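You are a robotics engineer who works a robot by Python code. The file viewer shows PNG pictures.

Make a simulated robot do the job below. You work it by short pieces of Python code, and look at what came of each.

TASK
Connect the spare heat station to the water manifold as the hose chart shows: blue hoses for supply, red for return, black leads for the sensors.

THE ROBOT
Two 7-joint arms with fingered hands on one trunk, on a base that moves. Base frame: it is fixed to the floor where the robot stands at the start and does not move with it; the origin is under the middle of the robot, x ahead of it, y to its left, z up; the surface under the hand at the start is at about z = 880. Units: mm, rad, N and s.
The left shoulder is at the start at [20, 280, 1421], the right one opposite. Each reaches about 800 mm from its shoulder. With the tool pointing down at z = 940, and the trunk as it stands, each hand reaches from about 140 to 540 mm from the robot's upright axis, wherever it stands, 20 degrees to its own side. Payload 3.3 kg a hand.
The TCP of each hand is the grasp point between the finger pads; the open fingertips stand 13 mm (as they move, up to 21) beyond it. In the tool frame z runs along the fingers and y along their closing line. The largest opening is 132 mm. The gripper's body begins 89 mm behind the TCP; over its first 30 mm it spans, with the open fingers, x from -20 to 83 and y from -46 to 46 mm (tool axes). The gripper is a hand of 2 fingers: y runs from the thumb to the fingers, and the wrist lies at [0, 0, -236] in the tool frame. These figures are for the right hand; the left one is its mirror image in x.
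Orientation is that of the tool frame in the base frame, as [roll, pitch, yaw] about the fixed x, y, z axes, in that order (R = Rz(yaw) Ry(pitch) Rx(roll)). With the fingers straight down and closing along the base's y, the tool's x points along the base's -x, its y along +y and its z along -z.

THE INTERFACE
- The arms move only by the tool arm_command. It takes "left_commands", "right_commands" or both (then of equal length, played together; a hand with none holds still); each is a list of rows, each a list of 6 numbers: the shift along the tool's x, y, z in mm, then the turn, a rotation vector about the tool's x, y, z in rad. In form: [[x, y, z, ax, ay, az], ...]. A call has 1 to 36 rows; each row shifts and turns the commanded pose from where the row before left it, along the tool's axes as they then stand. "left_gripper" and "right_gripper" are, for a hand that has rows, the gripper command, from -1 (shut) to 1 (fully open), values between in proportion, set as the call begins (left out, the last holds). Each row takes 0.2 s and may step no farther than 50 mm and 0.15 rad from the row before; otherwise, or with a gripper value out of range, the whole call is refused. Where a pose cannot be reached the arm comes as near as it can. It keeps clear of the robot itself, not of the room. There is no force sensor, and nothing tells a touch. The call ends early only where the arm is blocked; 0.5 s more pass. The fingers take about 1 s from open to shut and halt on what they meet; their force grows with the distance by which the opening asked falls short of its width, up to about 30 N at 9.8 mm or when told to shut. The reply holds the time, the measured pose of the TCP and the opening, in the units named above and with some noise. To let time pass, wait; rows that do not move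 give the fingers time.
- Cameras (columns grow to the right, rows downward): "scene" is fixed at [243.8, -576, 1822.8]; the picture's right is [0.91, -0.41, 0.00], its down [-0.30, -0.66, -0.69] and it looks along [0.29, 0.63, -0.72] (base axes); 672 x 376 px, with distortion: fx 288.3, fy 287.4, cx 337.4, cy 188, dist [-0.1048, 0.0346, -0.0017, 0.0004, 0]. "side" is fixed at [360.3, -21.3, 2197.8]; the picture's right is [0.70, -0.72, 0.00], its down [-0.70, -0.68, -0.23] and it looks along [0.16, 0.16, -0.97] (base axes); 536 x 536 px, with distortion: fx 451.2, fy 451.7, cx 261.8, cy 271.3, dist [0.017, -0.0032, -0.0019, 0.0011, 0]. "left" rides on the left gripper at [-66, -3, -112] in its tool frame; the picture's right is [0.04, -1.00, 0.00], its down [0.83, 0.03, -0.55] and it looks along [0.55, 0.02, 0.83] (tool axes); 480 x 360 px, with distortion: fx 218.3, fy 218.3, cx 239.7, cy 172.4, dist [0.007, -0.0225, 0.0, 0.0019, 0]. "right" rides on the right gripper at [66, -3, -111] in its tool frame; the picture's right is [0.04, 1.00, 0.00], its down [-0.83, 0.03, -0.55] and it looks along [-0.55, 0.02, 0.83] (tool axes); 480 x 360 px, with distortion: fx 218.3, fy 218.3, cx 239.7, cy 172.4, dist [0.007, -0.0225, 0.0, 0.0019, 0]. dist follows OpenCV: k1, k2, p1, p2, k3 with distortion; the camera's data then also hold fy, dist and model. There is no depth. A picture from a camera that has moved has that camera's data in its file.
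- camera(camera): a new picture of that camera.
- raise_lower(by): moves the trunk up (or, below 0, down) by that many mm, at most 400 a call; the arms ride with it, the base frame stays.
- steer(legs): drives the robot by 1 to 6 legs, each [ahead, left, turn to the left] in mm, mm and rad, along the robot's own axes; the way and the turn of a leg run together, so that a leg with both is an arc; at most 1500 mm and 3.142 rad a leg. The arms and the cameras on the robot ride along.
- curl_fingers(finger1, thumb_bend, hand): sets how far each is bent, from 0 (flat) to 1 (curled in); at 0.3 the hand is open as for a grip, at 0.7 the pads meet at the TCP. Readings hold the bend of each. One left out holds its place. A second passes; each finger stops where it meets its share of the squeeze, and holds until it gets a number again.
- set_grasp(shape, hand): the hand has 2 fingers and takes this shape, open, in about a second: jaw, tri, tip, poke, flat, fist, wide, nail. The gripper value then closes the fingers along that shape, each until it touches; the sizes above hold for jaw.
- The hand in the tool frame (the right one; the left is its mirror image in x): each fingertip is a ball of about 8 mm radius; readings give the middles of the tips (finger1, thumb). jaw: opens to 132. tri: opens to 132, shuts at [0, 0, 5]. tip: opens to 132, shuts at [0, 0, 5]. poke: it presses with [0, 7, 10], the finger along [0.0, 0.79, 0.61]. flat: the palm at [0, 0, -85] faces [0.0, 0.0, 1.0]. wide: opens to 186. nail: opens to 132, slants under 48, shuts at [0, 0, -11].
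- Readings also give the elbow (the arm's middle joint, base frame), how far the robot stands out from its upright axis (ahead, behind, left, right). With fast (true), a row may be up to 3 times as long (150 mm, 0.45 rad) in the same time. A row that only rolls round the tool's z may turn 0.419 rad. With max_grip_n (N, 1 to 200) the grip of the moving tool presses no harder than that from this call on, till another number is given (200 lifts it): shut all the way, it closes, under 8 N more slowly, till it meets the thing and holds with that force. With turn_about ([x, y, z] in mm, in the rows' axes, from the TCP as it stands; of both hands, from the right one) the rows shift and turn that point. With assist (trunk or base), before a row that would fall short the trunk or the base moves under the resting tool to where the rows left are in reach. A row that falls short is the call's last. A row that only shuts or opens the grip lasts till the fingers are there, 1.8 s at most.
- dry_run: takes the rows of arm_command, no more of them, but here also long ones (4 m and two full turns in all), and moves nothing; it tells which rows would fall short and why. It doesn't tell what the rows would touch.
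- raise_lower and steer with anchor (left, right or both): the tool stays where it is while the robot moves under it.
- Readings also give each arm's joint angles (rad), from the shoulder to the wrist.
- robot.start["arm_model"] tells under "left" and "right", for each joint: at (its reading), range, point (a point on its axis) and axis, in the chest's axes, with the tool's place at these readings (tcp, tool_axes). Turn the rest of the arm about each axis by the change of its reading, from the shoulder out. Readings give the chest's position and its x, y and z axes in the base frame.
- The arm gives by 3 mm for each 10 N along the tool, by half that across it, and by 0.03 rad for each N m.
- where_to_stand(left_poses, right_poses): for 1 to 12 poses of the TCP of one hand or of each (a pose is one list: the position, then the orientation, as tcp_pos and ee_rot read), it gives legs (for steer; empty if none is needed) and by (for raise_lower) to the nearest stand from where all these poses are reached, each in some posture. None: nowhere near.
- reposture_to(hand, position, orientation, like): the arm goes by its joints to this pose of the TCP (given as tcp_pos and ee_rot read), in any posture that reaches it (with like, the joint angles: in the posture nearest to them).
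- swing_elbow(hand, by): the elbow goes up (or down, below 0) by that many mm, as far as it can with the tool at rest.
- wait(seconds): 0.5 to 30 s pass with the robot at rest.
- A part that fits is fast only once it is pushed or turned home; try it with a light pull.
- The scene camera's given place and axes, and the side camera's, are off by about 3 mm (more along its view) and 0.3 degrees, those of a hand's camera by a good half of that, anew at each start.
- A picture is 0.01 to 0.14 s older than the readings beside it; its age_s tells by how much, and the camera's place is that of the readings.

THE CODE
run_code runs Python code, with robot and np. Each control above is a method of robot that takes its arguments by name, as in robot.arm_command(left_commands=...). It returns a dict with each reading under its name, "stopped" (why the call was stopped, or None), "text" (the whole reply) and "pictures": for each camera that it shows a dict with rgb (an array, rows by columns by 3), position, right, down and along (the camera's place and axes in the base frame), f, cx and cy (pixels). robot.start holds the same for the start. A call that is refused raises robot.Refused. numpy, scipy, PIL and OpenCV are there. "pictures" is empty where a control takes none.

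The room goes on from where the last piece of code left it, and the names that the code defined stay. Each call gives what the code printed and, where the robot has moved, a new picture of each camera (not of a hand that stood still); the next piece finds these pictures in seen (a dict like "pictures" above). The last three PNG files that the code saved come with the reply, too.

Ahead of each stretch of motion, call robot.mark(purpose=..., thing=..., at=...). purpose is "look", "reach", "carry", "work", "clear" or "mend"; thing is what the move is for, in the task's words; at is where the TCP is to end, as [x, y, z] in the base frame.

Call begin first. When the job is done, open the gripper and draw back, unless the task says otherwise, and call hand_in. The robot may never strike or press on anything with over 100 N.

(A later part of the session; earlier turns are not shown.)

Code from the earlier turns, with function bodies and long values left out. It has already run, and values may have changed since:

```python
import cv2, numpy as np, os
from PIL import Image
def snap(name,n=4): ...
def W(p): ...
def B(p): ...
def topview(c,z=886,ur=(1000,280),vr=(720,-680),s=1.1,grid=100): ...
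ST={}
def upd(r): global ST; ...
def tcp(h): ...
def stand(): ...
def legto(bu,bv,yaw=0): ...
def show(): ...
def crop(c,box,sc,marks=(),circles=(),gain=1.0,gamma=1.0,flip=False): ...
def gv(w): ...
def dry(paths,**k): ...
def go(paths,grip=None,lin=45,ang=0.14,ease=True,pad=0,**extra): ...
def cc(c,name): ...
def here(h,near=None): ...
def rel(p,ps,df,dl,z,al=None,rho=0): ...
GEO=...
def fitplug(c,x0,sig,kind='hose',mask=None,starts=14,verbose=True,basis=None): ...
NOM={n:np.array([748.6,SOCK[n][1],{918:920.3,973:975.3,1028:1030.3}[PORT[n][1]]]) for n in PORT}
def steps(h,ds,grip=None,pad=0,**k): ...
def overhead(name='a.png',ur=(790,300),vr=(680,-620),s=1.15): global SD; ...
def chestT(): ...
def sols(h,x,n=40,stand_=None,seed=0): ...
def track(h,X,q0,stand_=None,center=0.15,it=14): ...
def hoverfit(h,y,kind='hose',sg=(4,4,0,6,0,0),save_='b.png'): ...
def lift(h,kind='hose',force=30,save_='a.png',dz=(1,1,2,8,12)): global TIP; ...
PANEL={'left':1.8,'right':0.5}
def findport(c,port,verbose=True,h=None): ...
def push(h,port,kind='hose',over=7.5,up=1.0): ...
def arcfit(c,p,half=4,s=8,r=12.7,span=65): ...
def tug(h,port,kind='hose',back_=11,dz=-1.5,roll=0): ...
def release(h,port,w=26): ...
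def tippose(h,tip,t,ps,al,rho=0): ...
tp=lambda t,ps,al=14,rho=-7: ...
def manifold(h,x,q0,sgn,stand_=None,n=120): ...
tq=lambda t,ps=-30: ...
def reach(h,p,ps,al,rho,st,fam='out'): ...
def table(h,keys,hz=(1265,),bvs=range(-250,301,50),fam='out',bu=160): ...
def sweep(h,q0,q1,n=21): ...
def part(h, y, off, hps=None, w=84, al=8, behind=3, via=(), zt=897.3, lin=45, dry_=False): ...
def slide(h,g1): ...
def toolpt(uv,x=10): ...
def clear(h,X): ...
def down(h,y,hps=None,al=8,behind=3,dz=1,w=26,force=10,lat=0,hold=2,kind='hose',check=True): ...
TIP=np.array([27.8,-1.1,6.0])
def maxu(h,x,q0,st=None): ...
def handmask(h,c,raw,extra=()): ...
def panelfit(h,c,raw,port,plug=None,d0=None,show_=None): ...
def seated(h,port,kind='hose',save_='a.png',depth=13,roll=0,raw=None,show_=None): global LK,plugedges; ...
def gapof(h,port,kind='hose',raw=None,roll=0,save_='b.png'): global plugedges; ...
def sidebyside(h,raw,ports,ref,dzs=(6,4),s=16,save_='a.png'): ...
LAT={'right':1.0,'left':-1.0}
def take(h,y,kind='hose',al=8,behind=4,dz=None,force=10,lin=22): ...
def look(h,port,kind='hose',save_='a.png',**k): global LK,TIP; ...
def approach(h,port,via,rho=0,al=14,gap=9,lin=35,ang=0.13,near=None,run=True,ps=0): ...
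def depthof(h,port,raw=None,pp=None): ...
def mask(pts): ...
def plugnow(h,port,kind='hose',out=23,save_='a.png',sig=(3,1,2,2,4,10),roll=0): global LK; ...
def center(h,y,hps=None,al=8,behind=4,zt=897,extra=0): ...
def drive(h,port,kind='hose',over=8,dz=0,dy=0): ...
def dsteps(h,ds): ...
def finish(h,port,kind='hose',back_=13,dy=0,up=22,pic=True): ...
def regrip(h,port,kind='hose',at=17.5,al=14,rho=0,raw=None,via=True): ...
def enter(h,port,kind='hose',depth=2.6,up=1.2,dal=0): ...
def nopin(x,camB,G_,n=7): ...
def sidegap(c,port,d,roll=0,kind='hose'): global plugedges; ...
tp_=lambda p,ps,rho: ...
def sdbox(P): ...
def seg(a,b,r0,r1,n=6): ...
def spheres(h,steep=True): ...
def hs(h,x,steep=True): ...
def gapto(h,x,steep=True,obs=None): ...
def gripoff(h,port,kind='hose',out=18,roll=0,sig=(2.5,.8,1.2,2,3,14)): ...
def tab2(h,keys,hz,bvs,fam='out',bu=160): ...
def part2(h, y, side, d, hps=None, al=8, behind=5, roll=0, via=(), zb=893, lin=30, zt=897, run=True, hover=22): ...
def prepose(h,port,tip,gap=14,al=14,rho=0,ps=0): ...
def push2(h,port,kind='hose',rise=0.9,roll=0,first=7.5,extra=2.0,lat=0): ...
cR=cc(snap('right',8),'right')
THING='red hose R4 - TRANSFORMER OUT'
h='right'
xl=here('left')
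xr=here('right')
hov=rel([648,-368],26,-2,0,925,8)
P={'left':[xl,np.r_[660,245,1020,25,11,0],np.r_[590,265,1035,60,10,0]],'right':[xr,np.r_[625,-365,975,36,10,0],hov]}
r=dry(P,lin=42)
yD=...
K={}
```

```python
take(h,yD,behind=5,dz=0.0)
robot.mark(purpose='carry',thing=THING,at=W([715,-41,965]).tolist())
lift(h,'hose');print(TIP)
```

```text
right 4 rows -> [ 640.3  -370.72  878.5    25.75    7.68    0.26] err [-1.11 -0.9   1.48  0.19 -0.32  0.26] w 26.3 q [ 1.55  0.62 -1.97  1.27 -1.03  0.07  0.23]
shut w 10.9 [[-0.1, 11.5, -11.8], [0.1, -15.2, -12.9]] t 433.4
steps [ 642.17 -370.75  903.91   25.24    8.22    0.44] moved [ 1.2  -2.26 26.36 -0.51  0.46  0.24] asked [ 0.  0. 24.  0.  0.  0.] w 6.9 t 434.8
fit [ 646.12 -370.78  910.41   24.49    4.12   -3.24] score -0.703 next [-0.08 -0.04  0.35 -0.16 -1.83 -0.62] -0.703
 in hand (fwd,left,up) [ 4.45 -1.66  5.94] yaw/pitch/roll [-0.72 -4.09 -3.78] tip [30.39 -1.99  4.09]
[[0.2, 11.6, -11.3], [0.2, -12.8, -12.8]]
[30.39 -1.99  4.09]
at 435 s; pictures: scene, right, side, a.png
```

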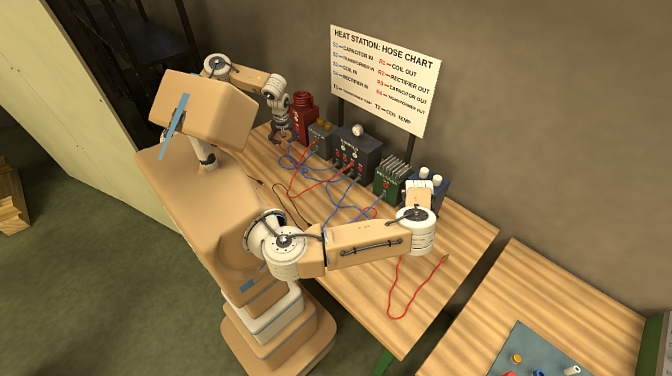

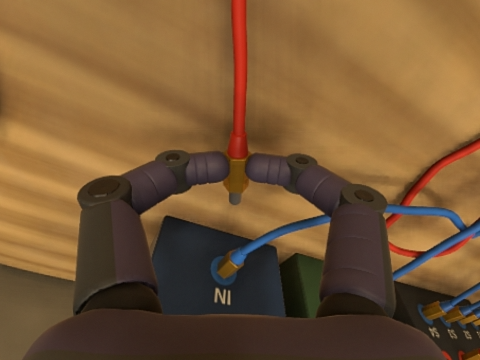

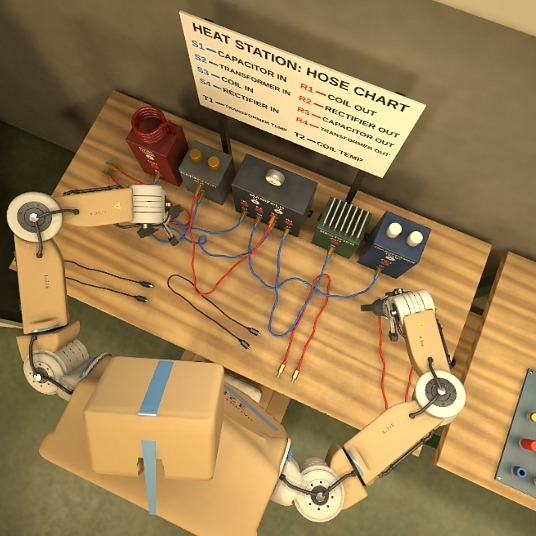

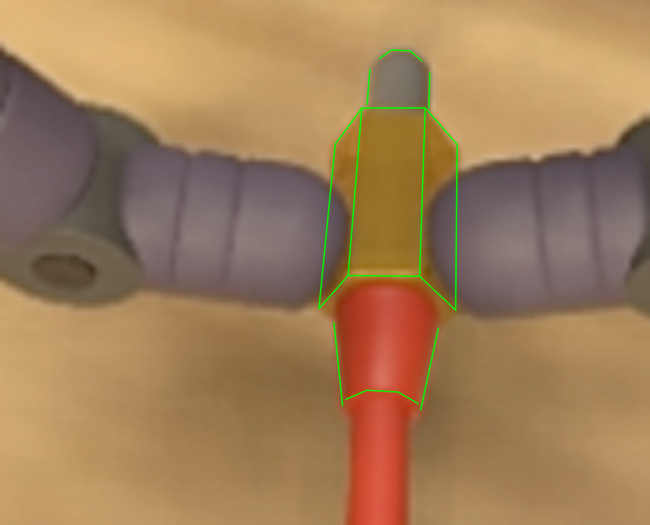

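```python
PANEL['right']=1.5
robot.mark(purpose='carry',thing=THING,at=W([715,-331,965]).tolist())
via=[np.r_[655,-358,945,16,10,0]]
if approach(h,'tr_out',via,near=25,al=13,gap=5): look(h,'tr_out')
```

```text
5 rows; clearance 26; every row is in reach
right 5 rows -> [ 716.2  -328.86  958.4     0.5    13.01   -0.26] err [ 1.25  0.47 -2.23  0.5   0.01 -0.26] w 6.9 q [ 1.66  0.4  -1.85  1.   -1.2   0.06  0.62]
fit [ 717.25 -331.09  967.16   -0.14    9.65   -0.54] score -0.697 next [ 0.16 -0.01 -0.08 -0.02  0.41 -0.49] -0.697
 in hand (fwd,left,up) [ 3.8  -1.57  7.08] yaw/pitch/roll [-0.63 -3.42 -0.41] tip [29.75 -1.86  5.53]
panel shift [-0.3  -0.67 -0.77] pts 58 rings 2
tip->port [ 5.41 -0.75  3.01] plug yaw/pitch [-0.14  9.65]
at 437 s; pictures: scene, right, side, a.png
```

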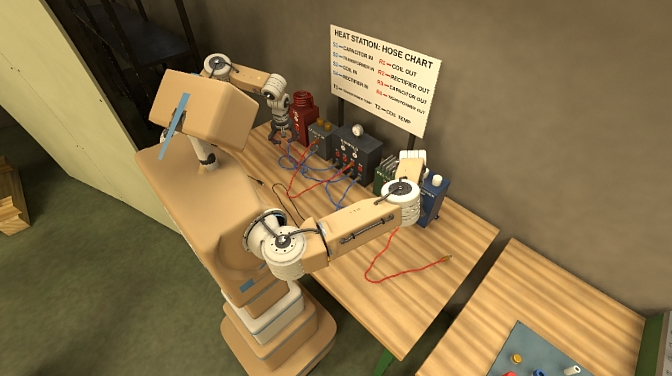

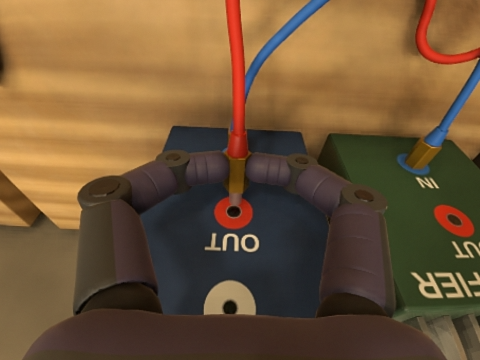

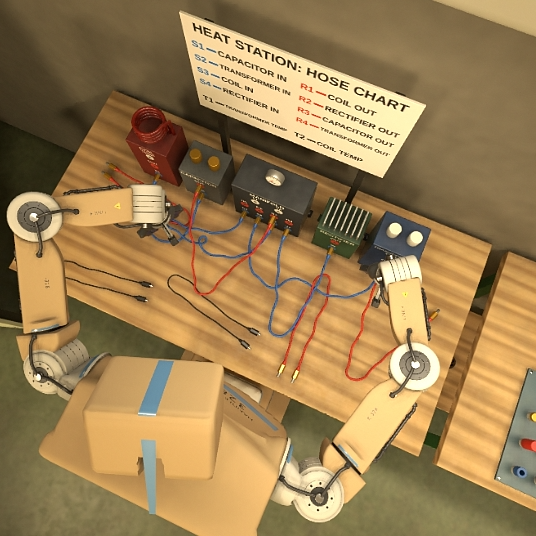

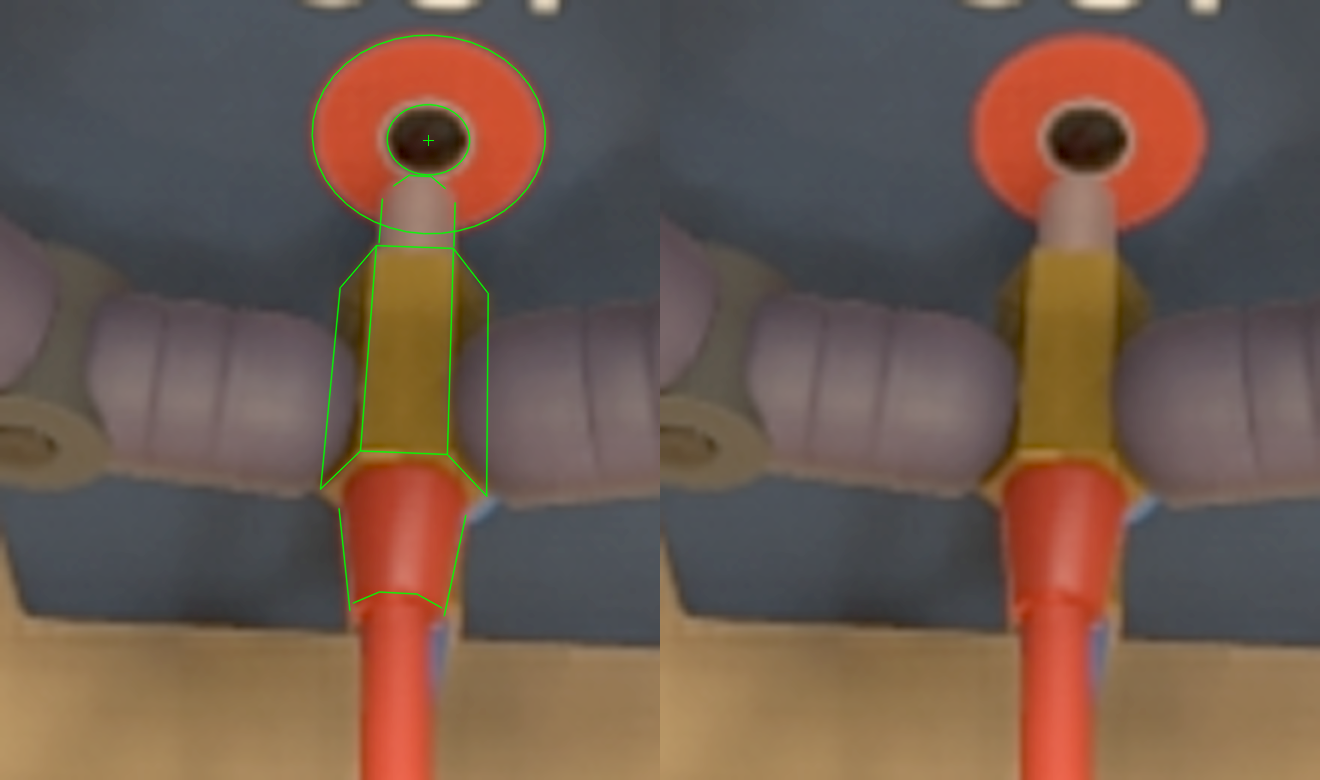

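```python
if dsteps(h,[(5,-1,3),(3.6,0,0),(0,0,7,0,-1.5,0),(8,0,0),(9,0,0)]): y=enter(h,'tr_out',depth=3.6,up=2.3,dal=-1.5);print(ST['chest position'])
```

```text
every row is in reach
steps [ 723.26 -329.47  967.19    0.06   11.36   -0.13] moved [ 8.12  0.09  7.79 -0.39 -1.7   0.14] asked [ 8.83 -0.8   9.66  0.   -1.5   0.  ] w 5.6 t 438.6
panel shift [ 0.76 -0.54 -1.47] pts 65 rings 2
fit [ 725.53 -331.22  973.29   -0.13    3.76   -0.07] score -0.700 next [ 0.12  0.03 -0.13 -0.08 -0.08  0.23] -0.699
tip-port [2.11 0.49 1.16] TCP-port [-26.11   2.29  -6.64] w 5.6
[170.2, 18.1, 1274.9]
at 439 s; pictures: scene, right, side, a.png
```

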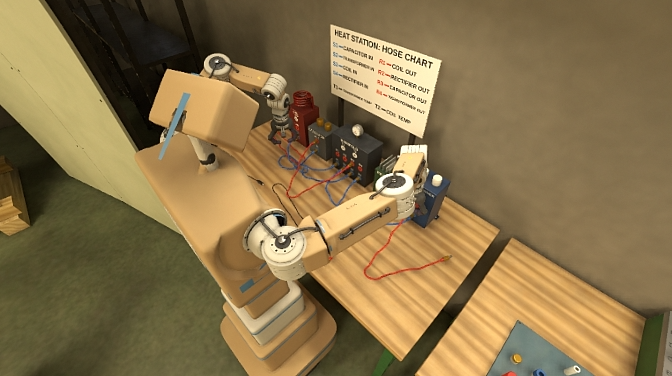

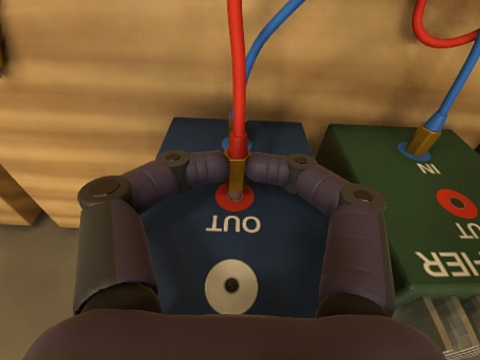

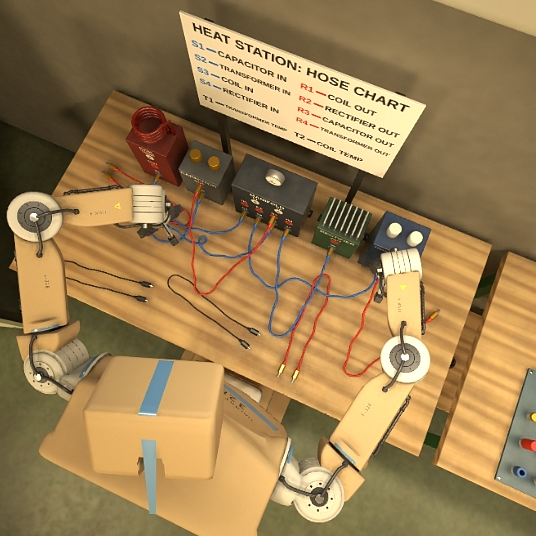

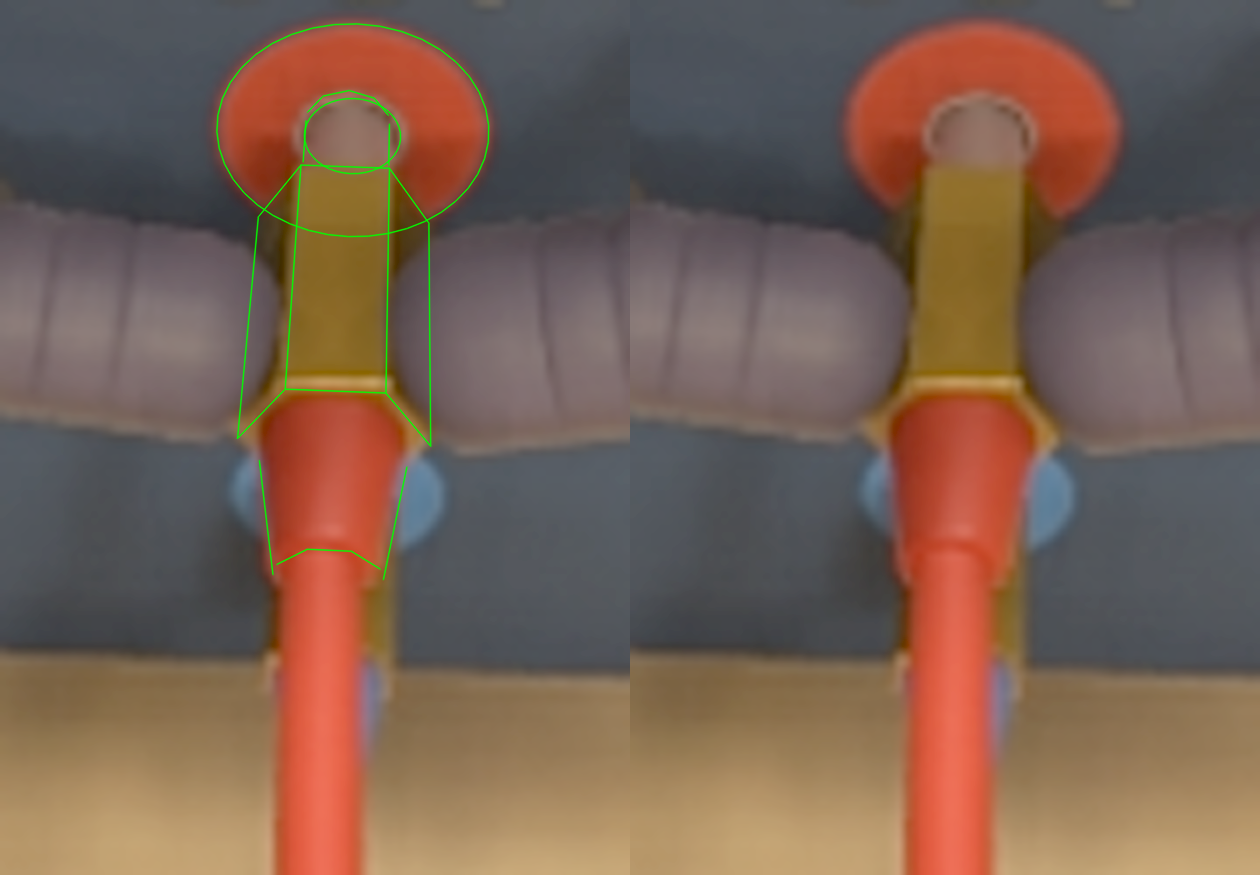

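```python
push2(h,'tr_out',rise=1.2,first=8)
```

```text
steps [ 728.37 -328.85  967.93   -0.1    11.19   -0.08] moved [ 5.11  0.63  0.74 -0.16 -0.17  0.05] asked [8.  0.  1.2 0.  0.  0. ] w 5.5 t 439.6
panel shift [ 0.58  0.1  -2.  ] pts 61 rings 2
fit [ 731.63 -330.62  972.52   -0.81    0.87   -1.79] score -0.605 next [-0.37 -0.18  0.04  0.21 -0.41 -1.92] -0.601
tip-port [ 8.44  0.14 -0.39] TCP-port [-20.81   2.28  -5.37] w 5.5
axis passes the hand at (fwd,left,up) [-0.   -1.72  4.61] -4.2 from the body centre
hand advanced 5.3, plug 6.3, chest [169.2, 18.4, 1275.2]
steps [ 733.84 -330.06  968.84   -0.05   11.13   -0.21] moved [ 5.47 -1.21  0.91  0.05 -0.06 -0.13] asked [7.56 0.   0.   0.   0.   0.  ] w 5.7 t 440.6
panel shift [ 0.3  -0.96 -0.84] pts 60 rings 2
fit [ 737.   -331.65  973.55    0.35    0.91   -0.19] score -0.588 next [-0.03 -0.    0.01  0.   -0.01  0.01] -0.588
tip-port [14.1   0.7  -0.49] TCP-port [-15.06   2.13  -5.62] w 5.7
axis passes the hand at (fwd,left,up) [-0.   -1.63  4.73] -4.1 from the body centre
tr_out cone starts 25.6 mm from the panel [25.6 25.6 25.7]
[167.2, 19.2, 1276.4] [1.655, 0.201, -1.974, 0.593, -1.222, 0.276, 0.464]
at 441 s; pictures: scene, right, side, a.png
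```

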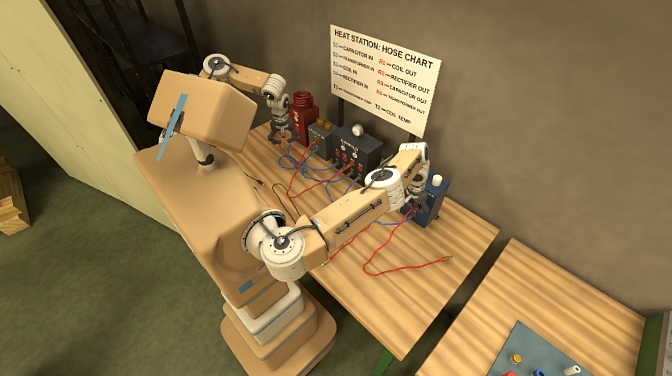

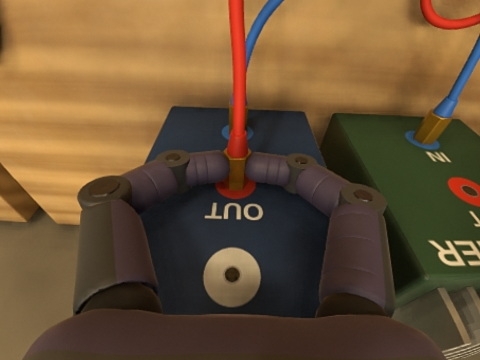

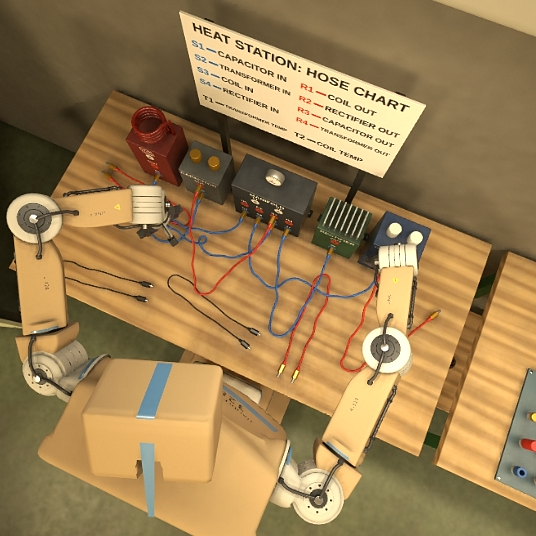

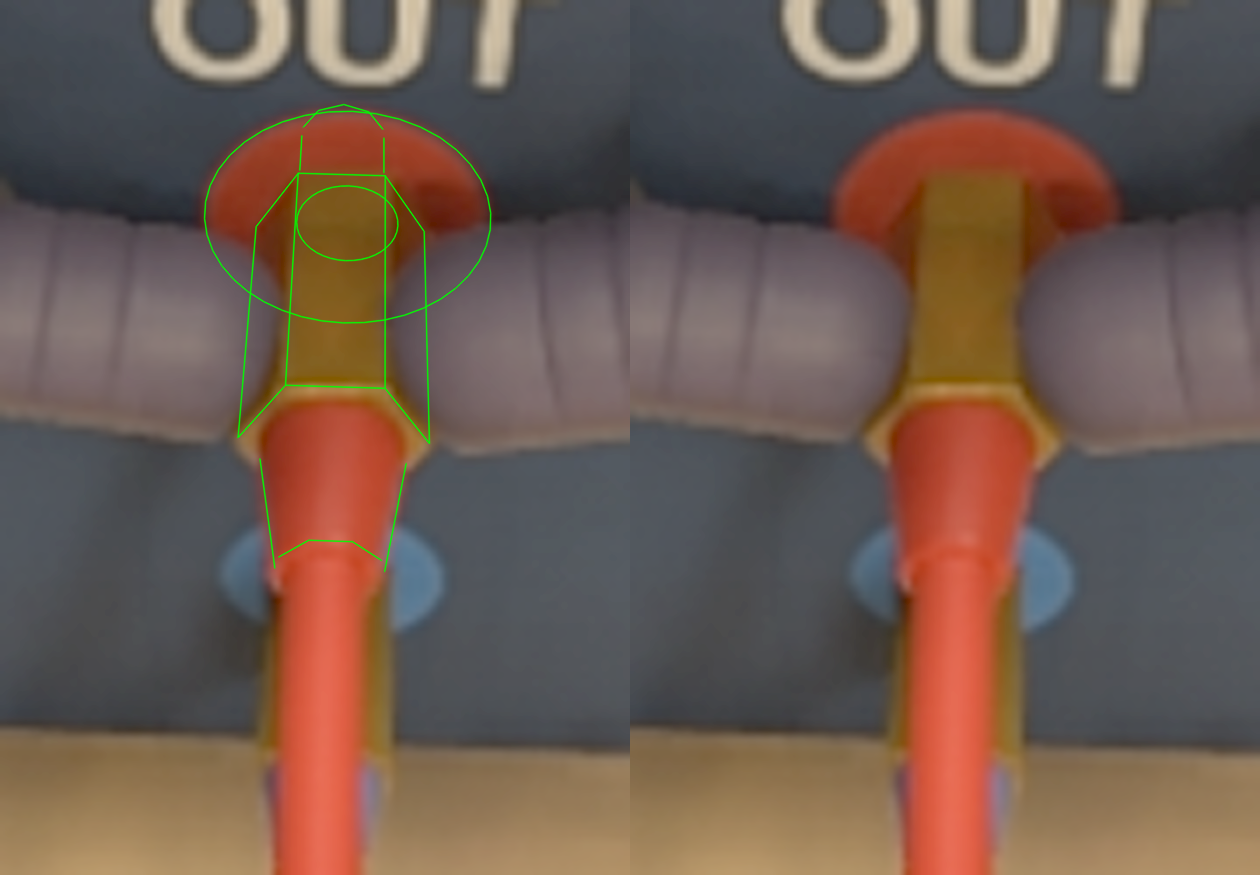

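```python
finish(h,'tr_out',back_=10.5,up=22)
overhead('b.png')
for bu in(160,100,40):
    K={'L-180':(np.array([374,-186,880]),-180,8,0),'L-180 part':(np.array([374,-158,897]),-180,8,0),'L-180 hov':(np.array([374,-158,950]),-180,8,0)}
    print('bu',bu);tab2('left',K,(1272,),(-290,-250,-200,-150,-100,-50,0),bu=bu)
    K={'Rr180':(np.array([374,-228,880]),180,8,0),'Rl180':(np.array([374,-186,880]),180,8,0)}
    tab2('right',K,(1272,),(-290,-200,-100,-50,0,50,100,150),bu=bu)
K={}
for al in(11,14): K['R2 %d'%al]=(NOM['R2']+[-6,0,-7],0,al,-17);K['R1 %d'%al]=(NOM['R1']+[-6,0,-7],0,al,-17)
tab2('left',K,(1272,),(-290,-250,-200,-150,-100,-50,0))
```

```text
steps [ 733.19 -329.19  968.22    0.     11.84   -0.2 ] moved [-0.65  0.88 -0.62  0.05  0.71  0.01] asked [-10.5   0.   -1.    0.    0.    0. ] w 7.2 t 441.7
steps [ 705.98 -329.61  990.35   -0.05   11.6    -0.28] moved [-27.21  -0.43  22.13  -0.06  -0.24  -0.08] asked [-24.   0.  22.   0.   0.   0.] w 23.9 t 443.8
panel shift [ 1.43 -0.7  -1.42] pts 80 rings 2
tr_out cone starts 25.6 mm from the panel [25.5 25.7 25.5]
panel shift [ 1.43 -0.7  -1.42] pts 80 rings 2
bu 160
left out chest 1272        -290       -250       -200       -150       -100        -50          0
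L-180                0.32/2.07  0.32/1.95  0.20/1.77  0.04/1.55          -          -          -
L-180 part           0.32/2.18  0.33/2.08  0.29/1.92  0.14/1.72          -          -          -
L-180 hov            0.23/2.28  0.34/2.18  0.31/2.01  0.15/1.82          -          -          -
right out chest 1272        -290       -200       -100        -50          0         50        100        150
Rr180                        -  0.23/1.81  0.32/2.12  0.29/2.23  0.22/2.29  0.20/2.32  0.19/2.30  0.15/2.23
Rl180                        -  0.10/1.63  0.32/2.01  0.32/2.14  0.27/2.24  0.21/2.30  0.20/2.32  0.18/2.29
bu 100
left out chest 1272        -290       -250       -200       -150       -100        -50          0
L-180                0.32/1.84  0.32/1.72  0.22/1.54  0.05/1.30          -          -          -
L-180 part           0.32/1.95  0.33/1.85  0.32/1.69  0.15/1.49          -          -          -
L-180 hov            0.33/2.04  0.35/1.94  0.34/1.79  0.17/1.59          -          -          -
right out chest 1272        -290       -200       -100        -50          0         50        100        150
Rr180                        -  0.26/1.58  0.32/1.89  0.30/1.99  0.28/2.05  0.25/2.07  0.22/2.05  0.19/1.99
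Rl180                        -  0.11/1.39  0.32/1.78  0.31/1.91  0.30/2.00  0.27/2.05  0.24/2.07  0.21/2.04
bu 40
left out chest 1272        -290       -250       -200       -150       -100        -50          0
L-180                0.31/1.56  0.30/1.43  0.18/1.22          -          -          -          -
L-180 part           0.31/1.66  0.31/1.56  0.29/1.39  0.11/1.16          -          -          -
L-180 hov            0.32/1.76  0.33/1.66  0.31/1.50  0.13/1.28          -          -          -
right out chest 1272        -290       -200       -100        -50          0         50        100        150
Rr180                        -  0.22/1.27  0.31/1.61  0.30/1.70  0.28/1.76  0.26/1.78  0.24/1.76  0.23/1.70
Rl180                        -  0.05/1.05  0.30/1.49  0.31/1.63  0.30/1.72  0.28/1.77  0.26/1.78  0.24/1.75
left out chest 1272        -290       -250       -200       -150       -100        -50          0
R2 11                0.26/0.47  0.44/0.52  0.40/0.58  0.38/0.60  0.42/0.57  0.33/0.52  0.18/0.46
R1 11                0.04/0.39  0.23/0.46  0.46/0.53  0.39/0.58  0.39/0.60  0.43/0.56  0.32/0.51
R2 14                0.43/0.54  0.37/0.65  0.36/0.75  0.36/0.77  0.37/0.72  0.39/0.60  0.24/0.50
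R1 14                0.28/0.45  0.44/0.53  0.36/0.66  0.36/0.75  0.36/0.77  0.37/0.72  0.40/0.59
at 444 s; pictures: scene, right, side, a.png, b.png
```

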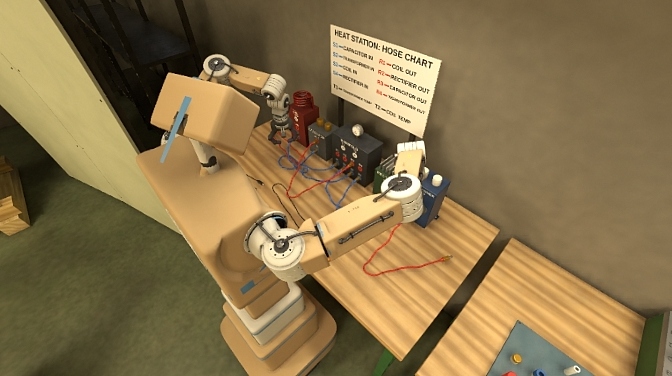

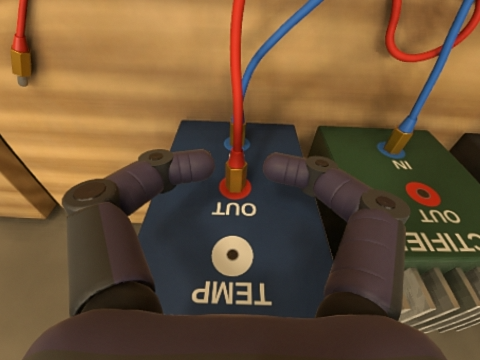

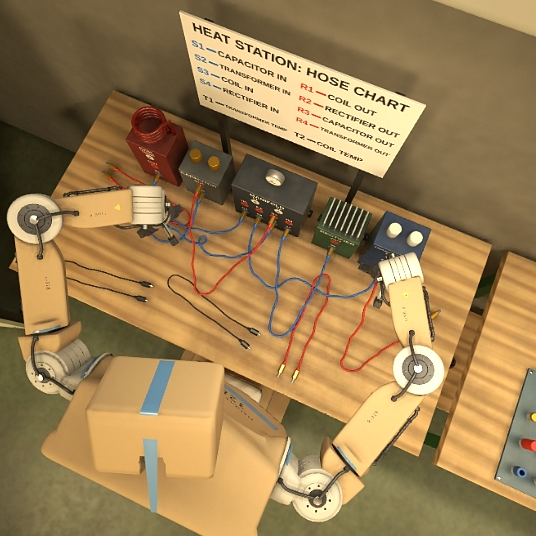

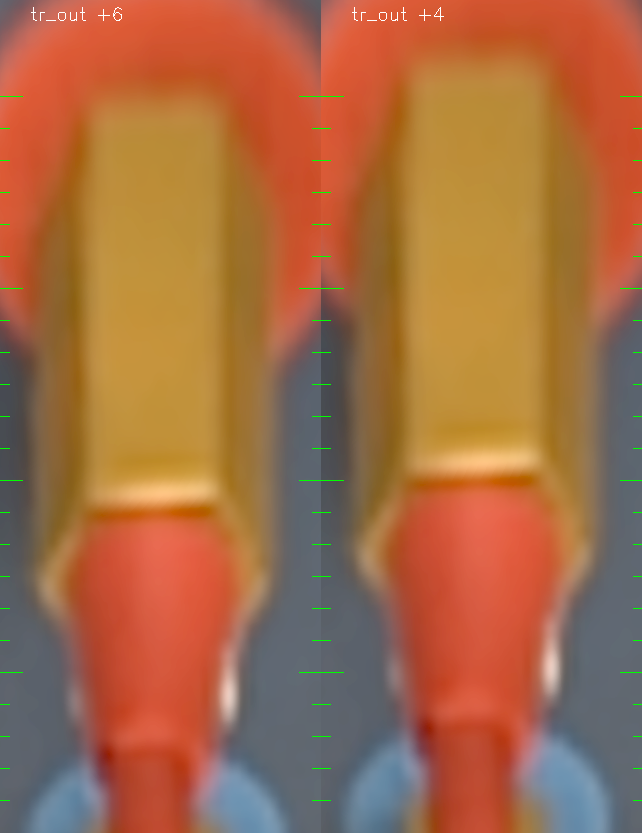

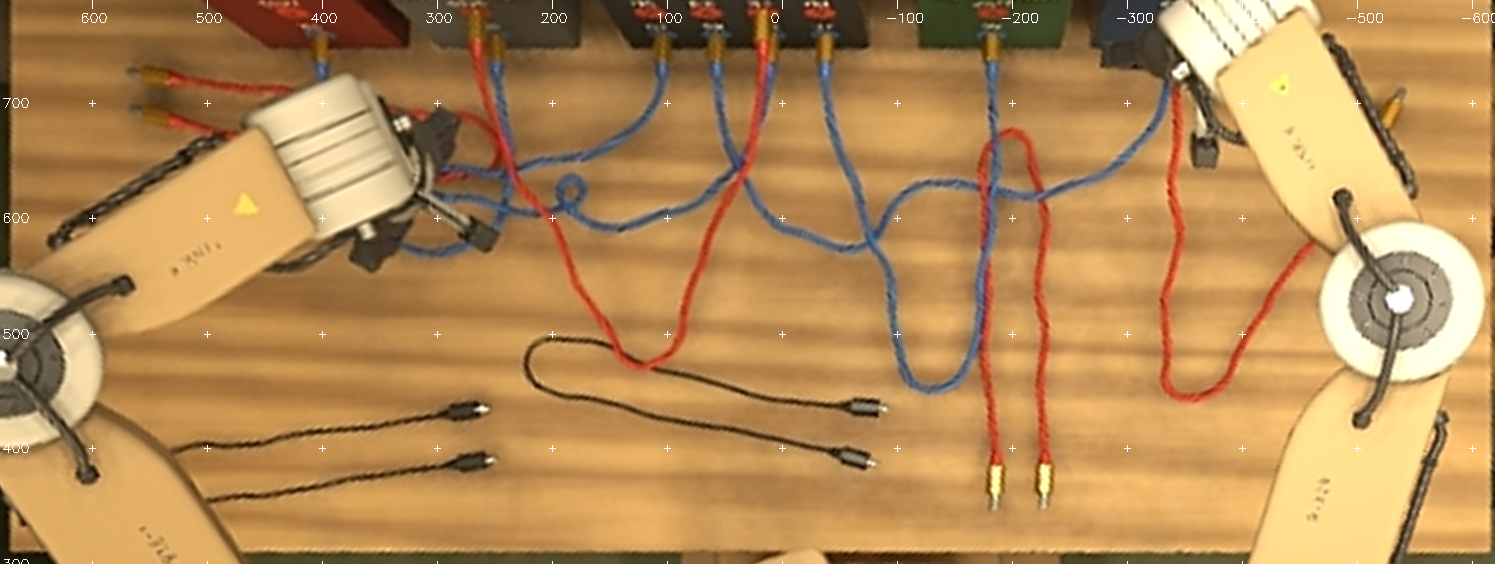

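```python
K={}
for al in(12,15,18):
    for rho in(-15,-18): K['R2 %d %d'%(al,rho)]=(NOM['R2']+[-8,-2,-7],0,al,rho)
for fam in('out','down'): tab2('right',K,(1272,),(200,230,255,280),fam)
xr=here('right');st_=stand();print(st_,xr)
for du in(0,30,60):
    g=np.r_[376+du,-158,897,180,8,0]
    path=[xr,np.r_[640,-320,1020,20,11,0],np.r_[500+du,-230,1010,100,9,0],g+[0,0,50,0,0,0],g,g+[0,-28,0,0,0,0],g+[0,-28,-20,0,0,0]]
    print(du,end=' ');dry({'right':path},lin=48)
```

```text
right out chest 1272         200        230        255        280
R2 12 -15                    -          -          -          -
R2 12 -18                    -          -          -          -
R2 15 -15                    -          -  0.13/0.47  0.19/0.44
R2 15 -18                    -          -          -  0.19/0.44
R2 18 -15                    -  0.15/0.43  0.13/0.49  0.13/0.64
R2 18 -18                    -  0.08/0.45  0.14/0.37  0.11/0.54
right down chest 1272         200        230        255        280
R2 12 -15            0.19/0.45  0.27/0.51  0.32/0.60  0.34/0.68
R2 12 -18            0.17/0.44  0.25/0.48  0.30/0.56  0.35/0.64
R2 15 -15            0.23/0.56  0.29/0.69  0.32/0.78  0.29/0.86
R2 15 -18            0.20/0.53  0.28/0.64  0.33/0.74  0.29/0.83
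R2 18 -15            0.25/0.73  0.31/0.86  0.30/0.94  0.28/1.00
R2 18 -18            0.24/0.68  0.30/0.82  0.30/0.91  0.28/0.98
[160.24 -42.24   0.13] [ 705.98 -329.61  990.35   -0.05   11.6    -0.28]
0 25 rows: every row is in reach
right fingertips at the last pose, as now bent (base frame): [[424.0, -67.0, 889.0], [409.0, -27.0, 889.0]]
30 25 rows: every row is in reach
right fingertips at the last pose, as now bent (base frame): [[452.0, -57.0, 889.0], [437.0, -16.0, 889.0]]
60 25 rows: every row is in reach
right fingertips at the last pose, as now bent (base frame): [[480.0, -47.0, 889.0], [465.0, -6.0, 889.0]]
at 444 s; pictures: scene, side
```

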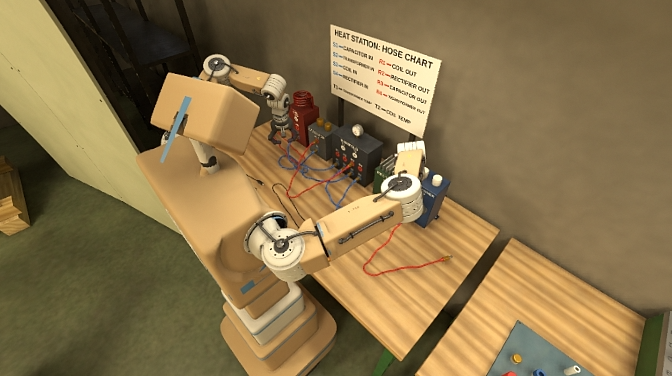

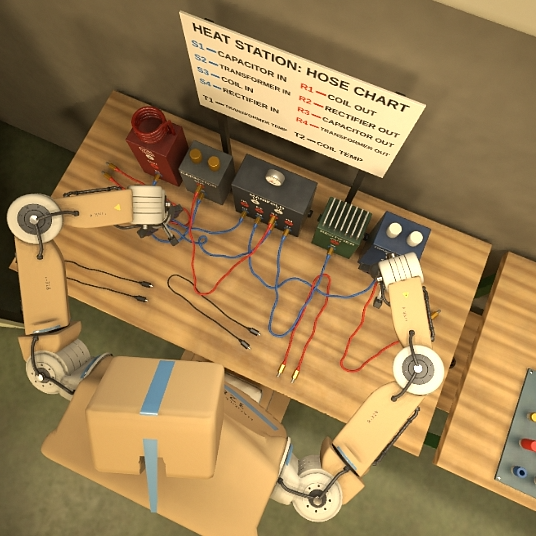

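```python
THING='red hose R2 - RECTIFIER OUT'
g=np.r_[378,-158,942,180,8,-4]
path=[xr,np.r_[640,-320,1020,20,11,0],np.r_[500,-235,1005,100,9,0],g]
r=dry({h:path},lin=48,ang=0.15)
if 'every row' in r['text']:
    robot.mark(purpose='reach',thing=THING,at=W([374,-186,878]).tolist())
    go({h:path},grip={h:gv(84)},lin=48,ang=0.145)
    raw=snap(h,4);c=cc(raw,h)
    yA=fitplug(c,[372,-186,886.8,180,0,0],(6,6,0,8,0,0));yB=fitplug(c,[372,-228,886.8,180,0,0],(6,6,0,8,0,0))
    Image.fromarray(topview(c,886,(470,300),(-40,-280),3,50)).save('a.png');show()
```

```text
23 rows: every row is in reach
right fingertips at the last pose, as now bent (base frame): [[416.0, -41.0, 952.0], [401.0, -1.0, 955.0]]
right 23 rows -> [ 374.6  -158.06  943.9   180.07    8.44   -3.83] err [-3.4  -0.06  1.9   0.07  0.44  0.17] w 83.3 q [ 1.78  0.23 -1.93  2.27 -1.09  0.06 -1.15]
fit [ 372.25 -184.15  886.8   176.85    0.      0.  ] score -0.657 next [0.07 0.02 0.   0.01 0.   0.  ] -0.657
fit [ 373.74 -226.11  886.8   177.43    0.      0.  ] score -0.600 next [-0.03 -0.09  0.   -0.16  0.    0.  ] -0.600
t 448.8 stand [160.24 -42.24   0.13] chest [169.3, 20.2, 1270.0]
left [ 586.67  264.92 1035.2    59.93   10.08    0.26] w 26.0 q [ 2.1   0.51 -2.13  1.74 -1.32  0.25  2.19] tips [[-0.5, 21.7, -10.8], [0.0, -20.6, -10.9]]
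right [ 374.6  -158.06  943.9  -179.93    8.44   -3.83] w 83.3 q [ 1.78  0.23 -1.93  2.27 -1.09  0.06 -1.15] tips [[0.4, 49.9, 4.4], [-0.3, -50.2, 5.3]]
at 449 s; pictures: scene, right, side, a.png
```

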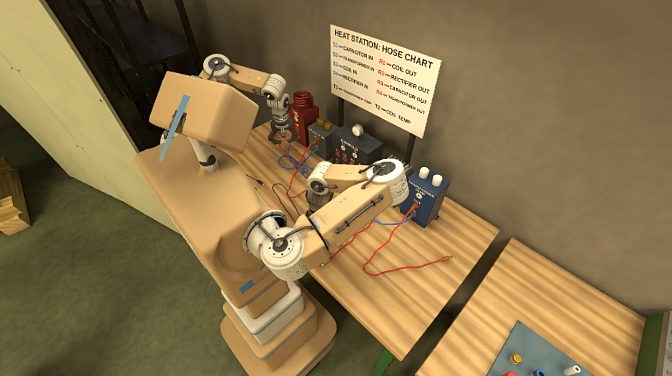

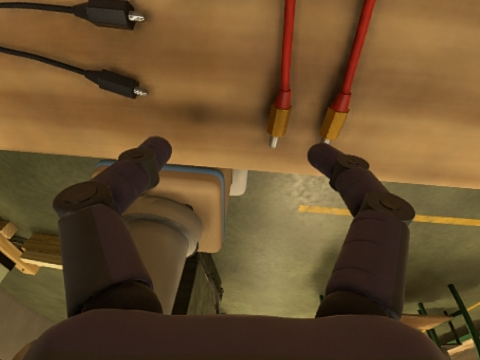

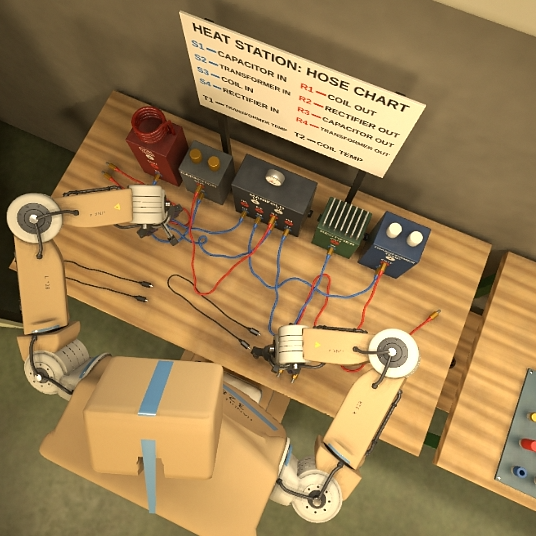

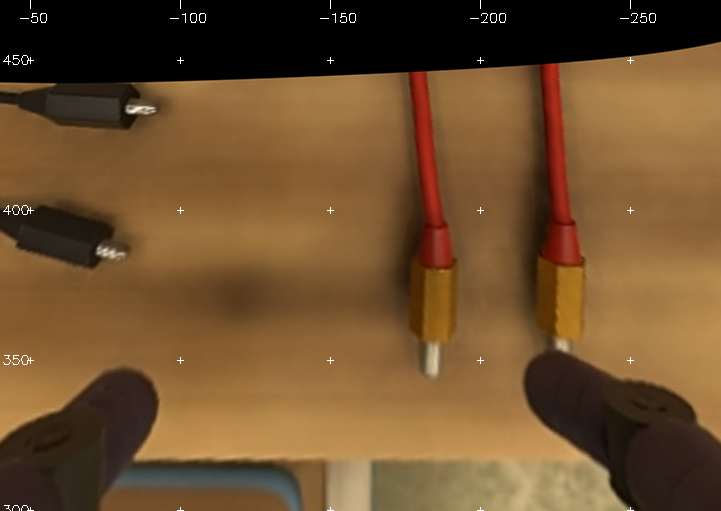

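```python
if part2(h,yA,+1,21,hps=178,roll=4,hover=18):
    yA=hoverfit(h,yA,save_='b.png')
    down(h,yA,behind=5,dz=0.0,lat=LAT[h],check=False)
    robot.mark(purpose='carry',thing=THING,at=W([715,50,965]).tolist())
    lift(h,'hose');print(TIP)
```

```text
4 rows: every row is in reach
right fingertips at the last pose, as now bent (base frame): [[435.0, -94.0, 892.0], [404.0, 1.0, 892.0]]
right 2 rows -> [ 382.14 -155.5   901.    178.28    7.58   -3.95] err [ 3.14 -0.14 -0.76  0.28 -0.42  0.05] w 83.3 q [ 1.67  0.2  -2.    2.18 -1.07 -0.07 -1.2 ]
right 4 rows -> [ 378.4  -188.41  896.3   177.94    8.14   -0.03] err [ 0.49 -3.07 -0.7  -0.06  0.14 -0.03] w 83.3 q [ 1.71  0.23 -2.05  2.23 -1.08 -0.04 -1.18]
fit [ 371.73 -185.3   886.8   178.41    0.      0.  ] score -0.684 next [-0.01  0.    0.    0.02  0.    0.  ] -0.684
down [ 375.16 -186.36  877.55  178.37    8.15   -0.07] err [ 0.13  0.03  0.53 -0.04  0.15 -0.07] [[0.4, 19.8, -11.3], [-0.6, -23.2, -11.9]]
shut w 12.8 [[0.0, 12.2, -11.5], [-0.6, -15.8, -12.0]] t 454.3
steps [ 372.83 -188.76  902.17  178.39    8.14   -0.22] moved [-2.41 -2.32 24.3   0.02  0.   -0.14] asked [ 0.  0. 24.  0.  0.  0.] w 7.5 t 455.9
fit [ 370.2  -187.59  908.82  179.41    2.8     0.07] score -0.761 next [ 0.1   0.01  0.14 -0.09 -0.04 -0.19] -0.761
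 in hand (fwd,left,up) [ 3.57 -1.12  6.2 ] yaw/pitch/roll [ 1.01 -5.34  0.44] tip [29.46 -0.66  3.78]
[[-0.2, 10.7, -10.7], [-0.3, -13.3, -12.1]]
[29.46 -0.66  3.78]
at 456 s; pictures: scene, right, side, b.png, a.png
```

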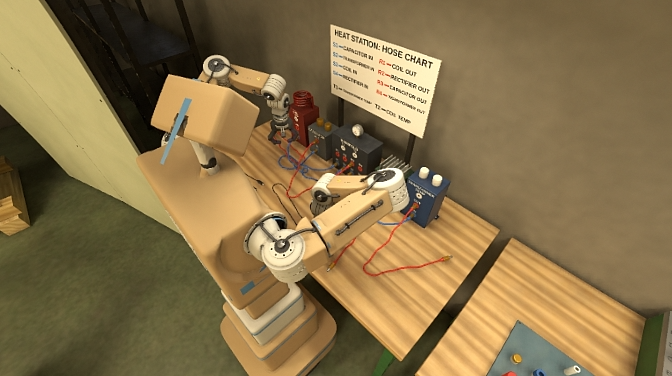

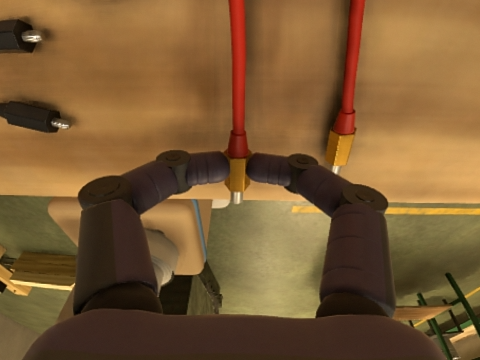

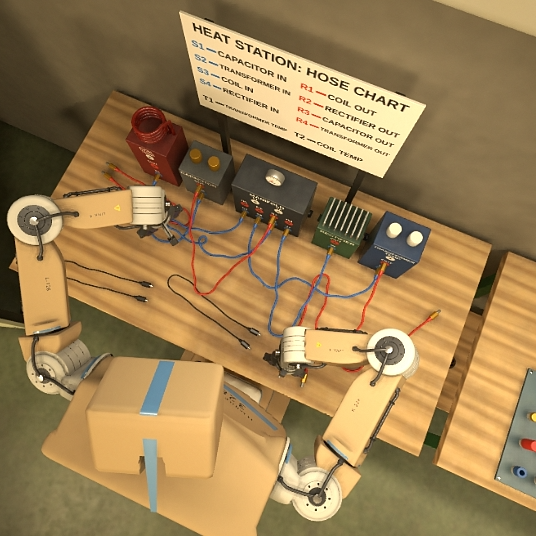

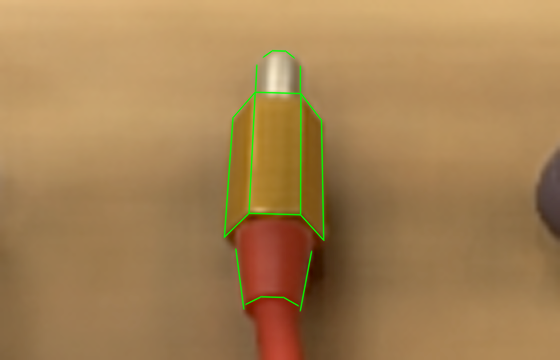

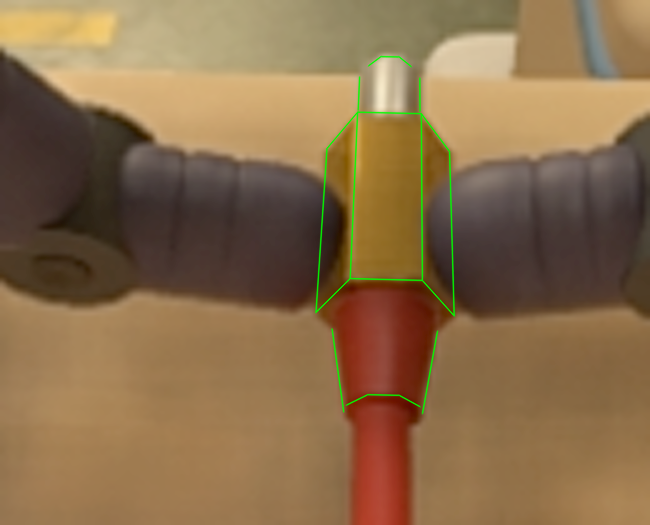

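```python
print([k for k in ST.keys()])
print(B(np.array(ST['left_elbow'])),B(np.array(ST['right_elbow'])),[ (k,ST[k]) for k in ST if 'out' in k])
sc=cc(snap('scene',6),'scene');sd=cc(snap('side',6),'side')
pts=[W([u,v,z]) for z in (0,1250) for u,v in [(450,700),(450,800),(450,900),(450,1000)]]
box=lambda v:W(np.array([[100,v,0],[700,v,0],[700,v,1300],[100,v,1300],[100,v,0]]))
def dens(P): return np.vstack([np.linspace(P[i],P[i+1],12) for i in range(len(P)-1)])
Image.fromarray(crop(sc,(0,0,340,260),4,[],[dens(box(960))],gamma=0.55)).save('a.png')
```

```text
['stopped', 'text', 't', 'left_tcp_pos', 'left_ee_rot', 'left_grip_width', 'left_shape', 'left_bend', 'left_fingertips', 'left_joint angles', 'left_elbow', 'right_tcp_pos', 'right_ee_rot', 'right_grip_width', 'right_shape', 'right_bend', 'right_fingertips', 'right_joint angles', 'right_elbow', "right joints allow a turn about the tool's z of", 'trunk travel left (down, up)', 'robot x, y, heading', 'stands out', 'chest position', 'chest axes']
[ 418.94  359.74 1386.9 ] [ 467.06 -363.12 1291.6 ] [("right joints allow a turn about the tool's z of", [4.189, -1.745]), ('stands out', [490.0, 292.0, 476.0, 395.0])]
at 456 s; pictures: a.png
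```

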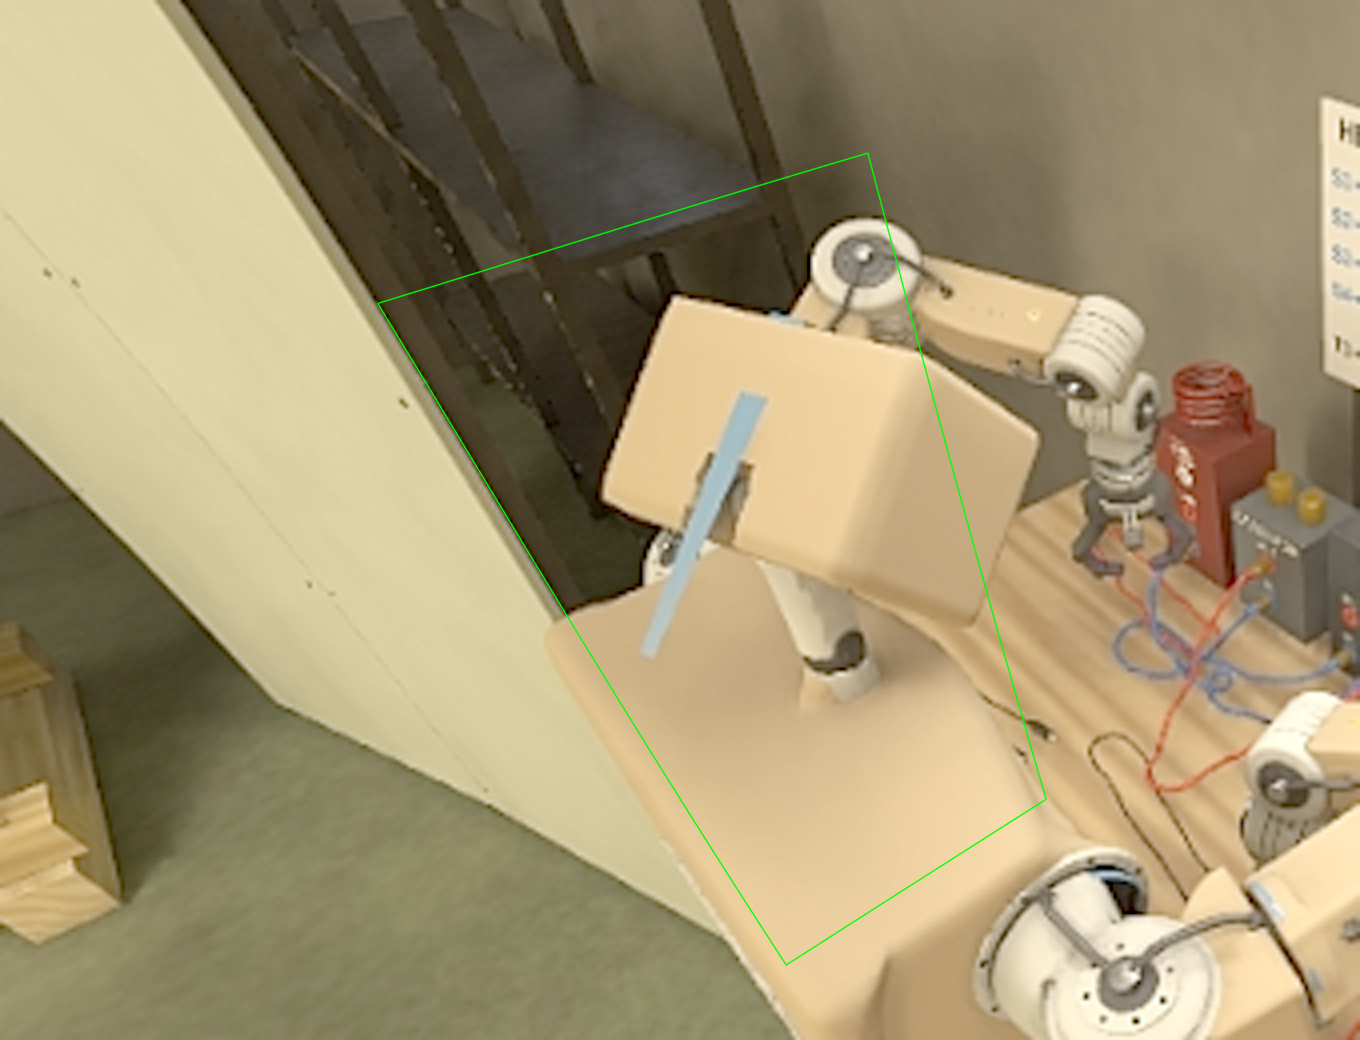

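```python
x0=here(h,180);path=[x0,np.r_[395,-195,950,162,9,0],np.r_[470,-228,992,115,11,0]]
r=dry({h:path},lin=40)
if 'every row' in r['text']:
    go({h:path},lin=40)
    upd(robot.steer(legs=[legto(159,258)]));show()
    overhead('b.png',(790,300),(400,-600),1.5)
```

```text
10 rows: every row is in reach
right fingertips at the last pose, as now bent (base frame): [[516.0, -60.0, 1002.0], [533.0, -43.0, 1003.0]]
right 10 rows -> [ 472.6  -227.79  990.6   115.34   10.77    0.09] err [ 2.6   0.21 -1.4   0.34 -0.23  0.09] w 6.8 q [ 1.91  0.61 -1.92  2.12 -1.13  0.24 -0.49]
t 460.9 stand [159.02 261.69  -0.1 ] chest [65.5, 301.0, 1270.0]
left [ 585.42  567.9  1035.7    60.21   10.03    0.2 ] w 26.0 q [ 2.1   0.51 -2.14  1.74 -1.32  0.25  2.19] tips [[-0.5, 21.7, -10.8], [0.0, -20.6, -10.9]]
right [472.27  74.22 992.3  115.52  10.71   0.15] w 6.8 q [ 1.91  0.61 -1.92  2.12 -1.13  0.24 -0.49] tips [[-0.2, 10.7, -10.7], [-0.3, -13.3, -12.1]]
at 461 s; pictures: scene, right, left, side, b.png
```

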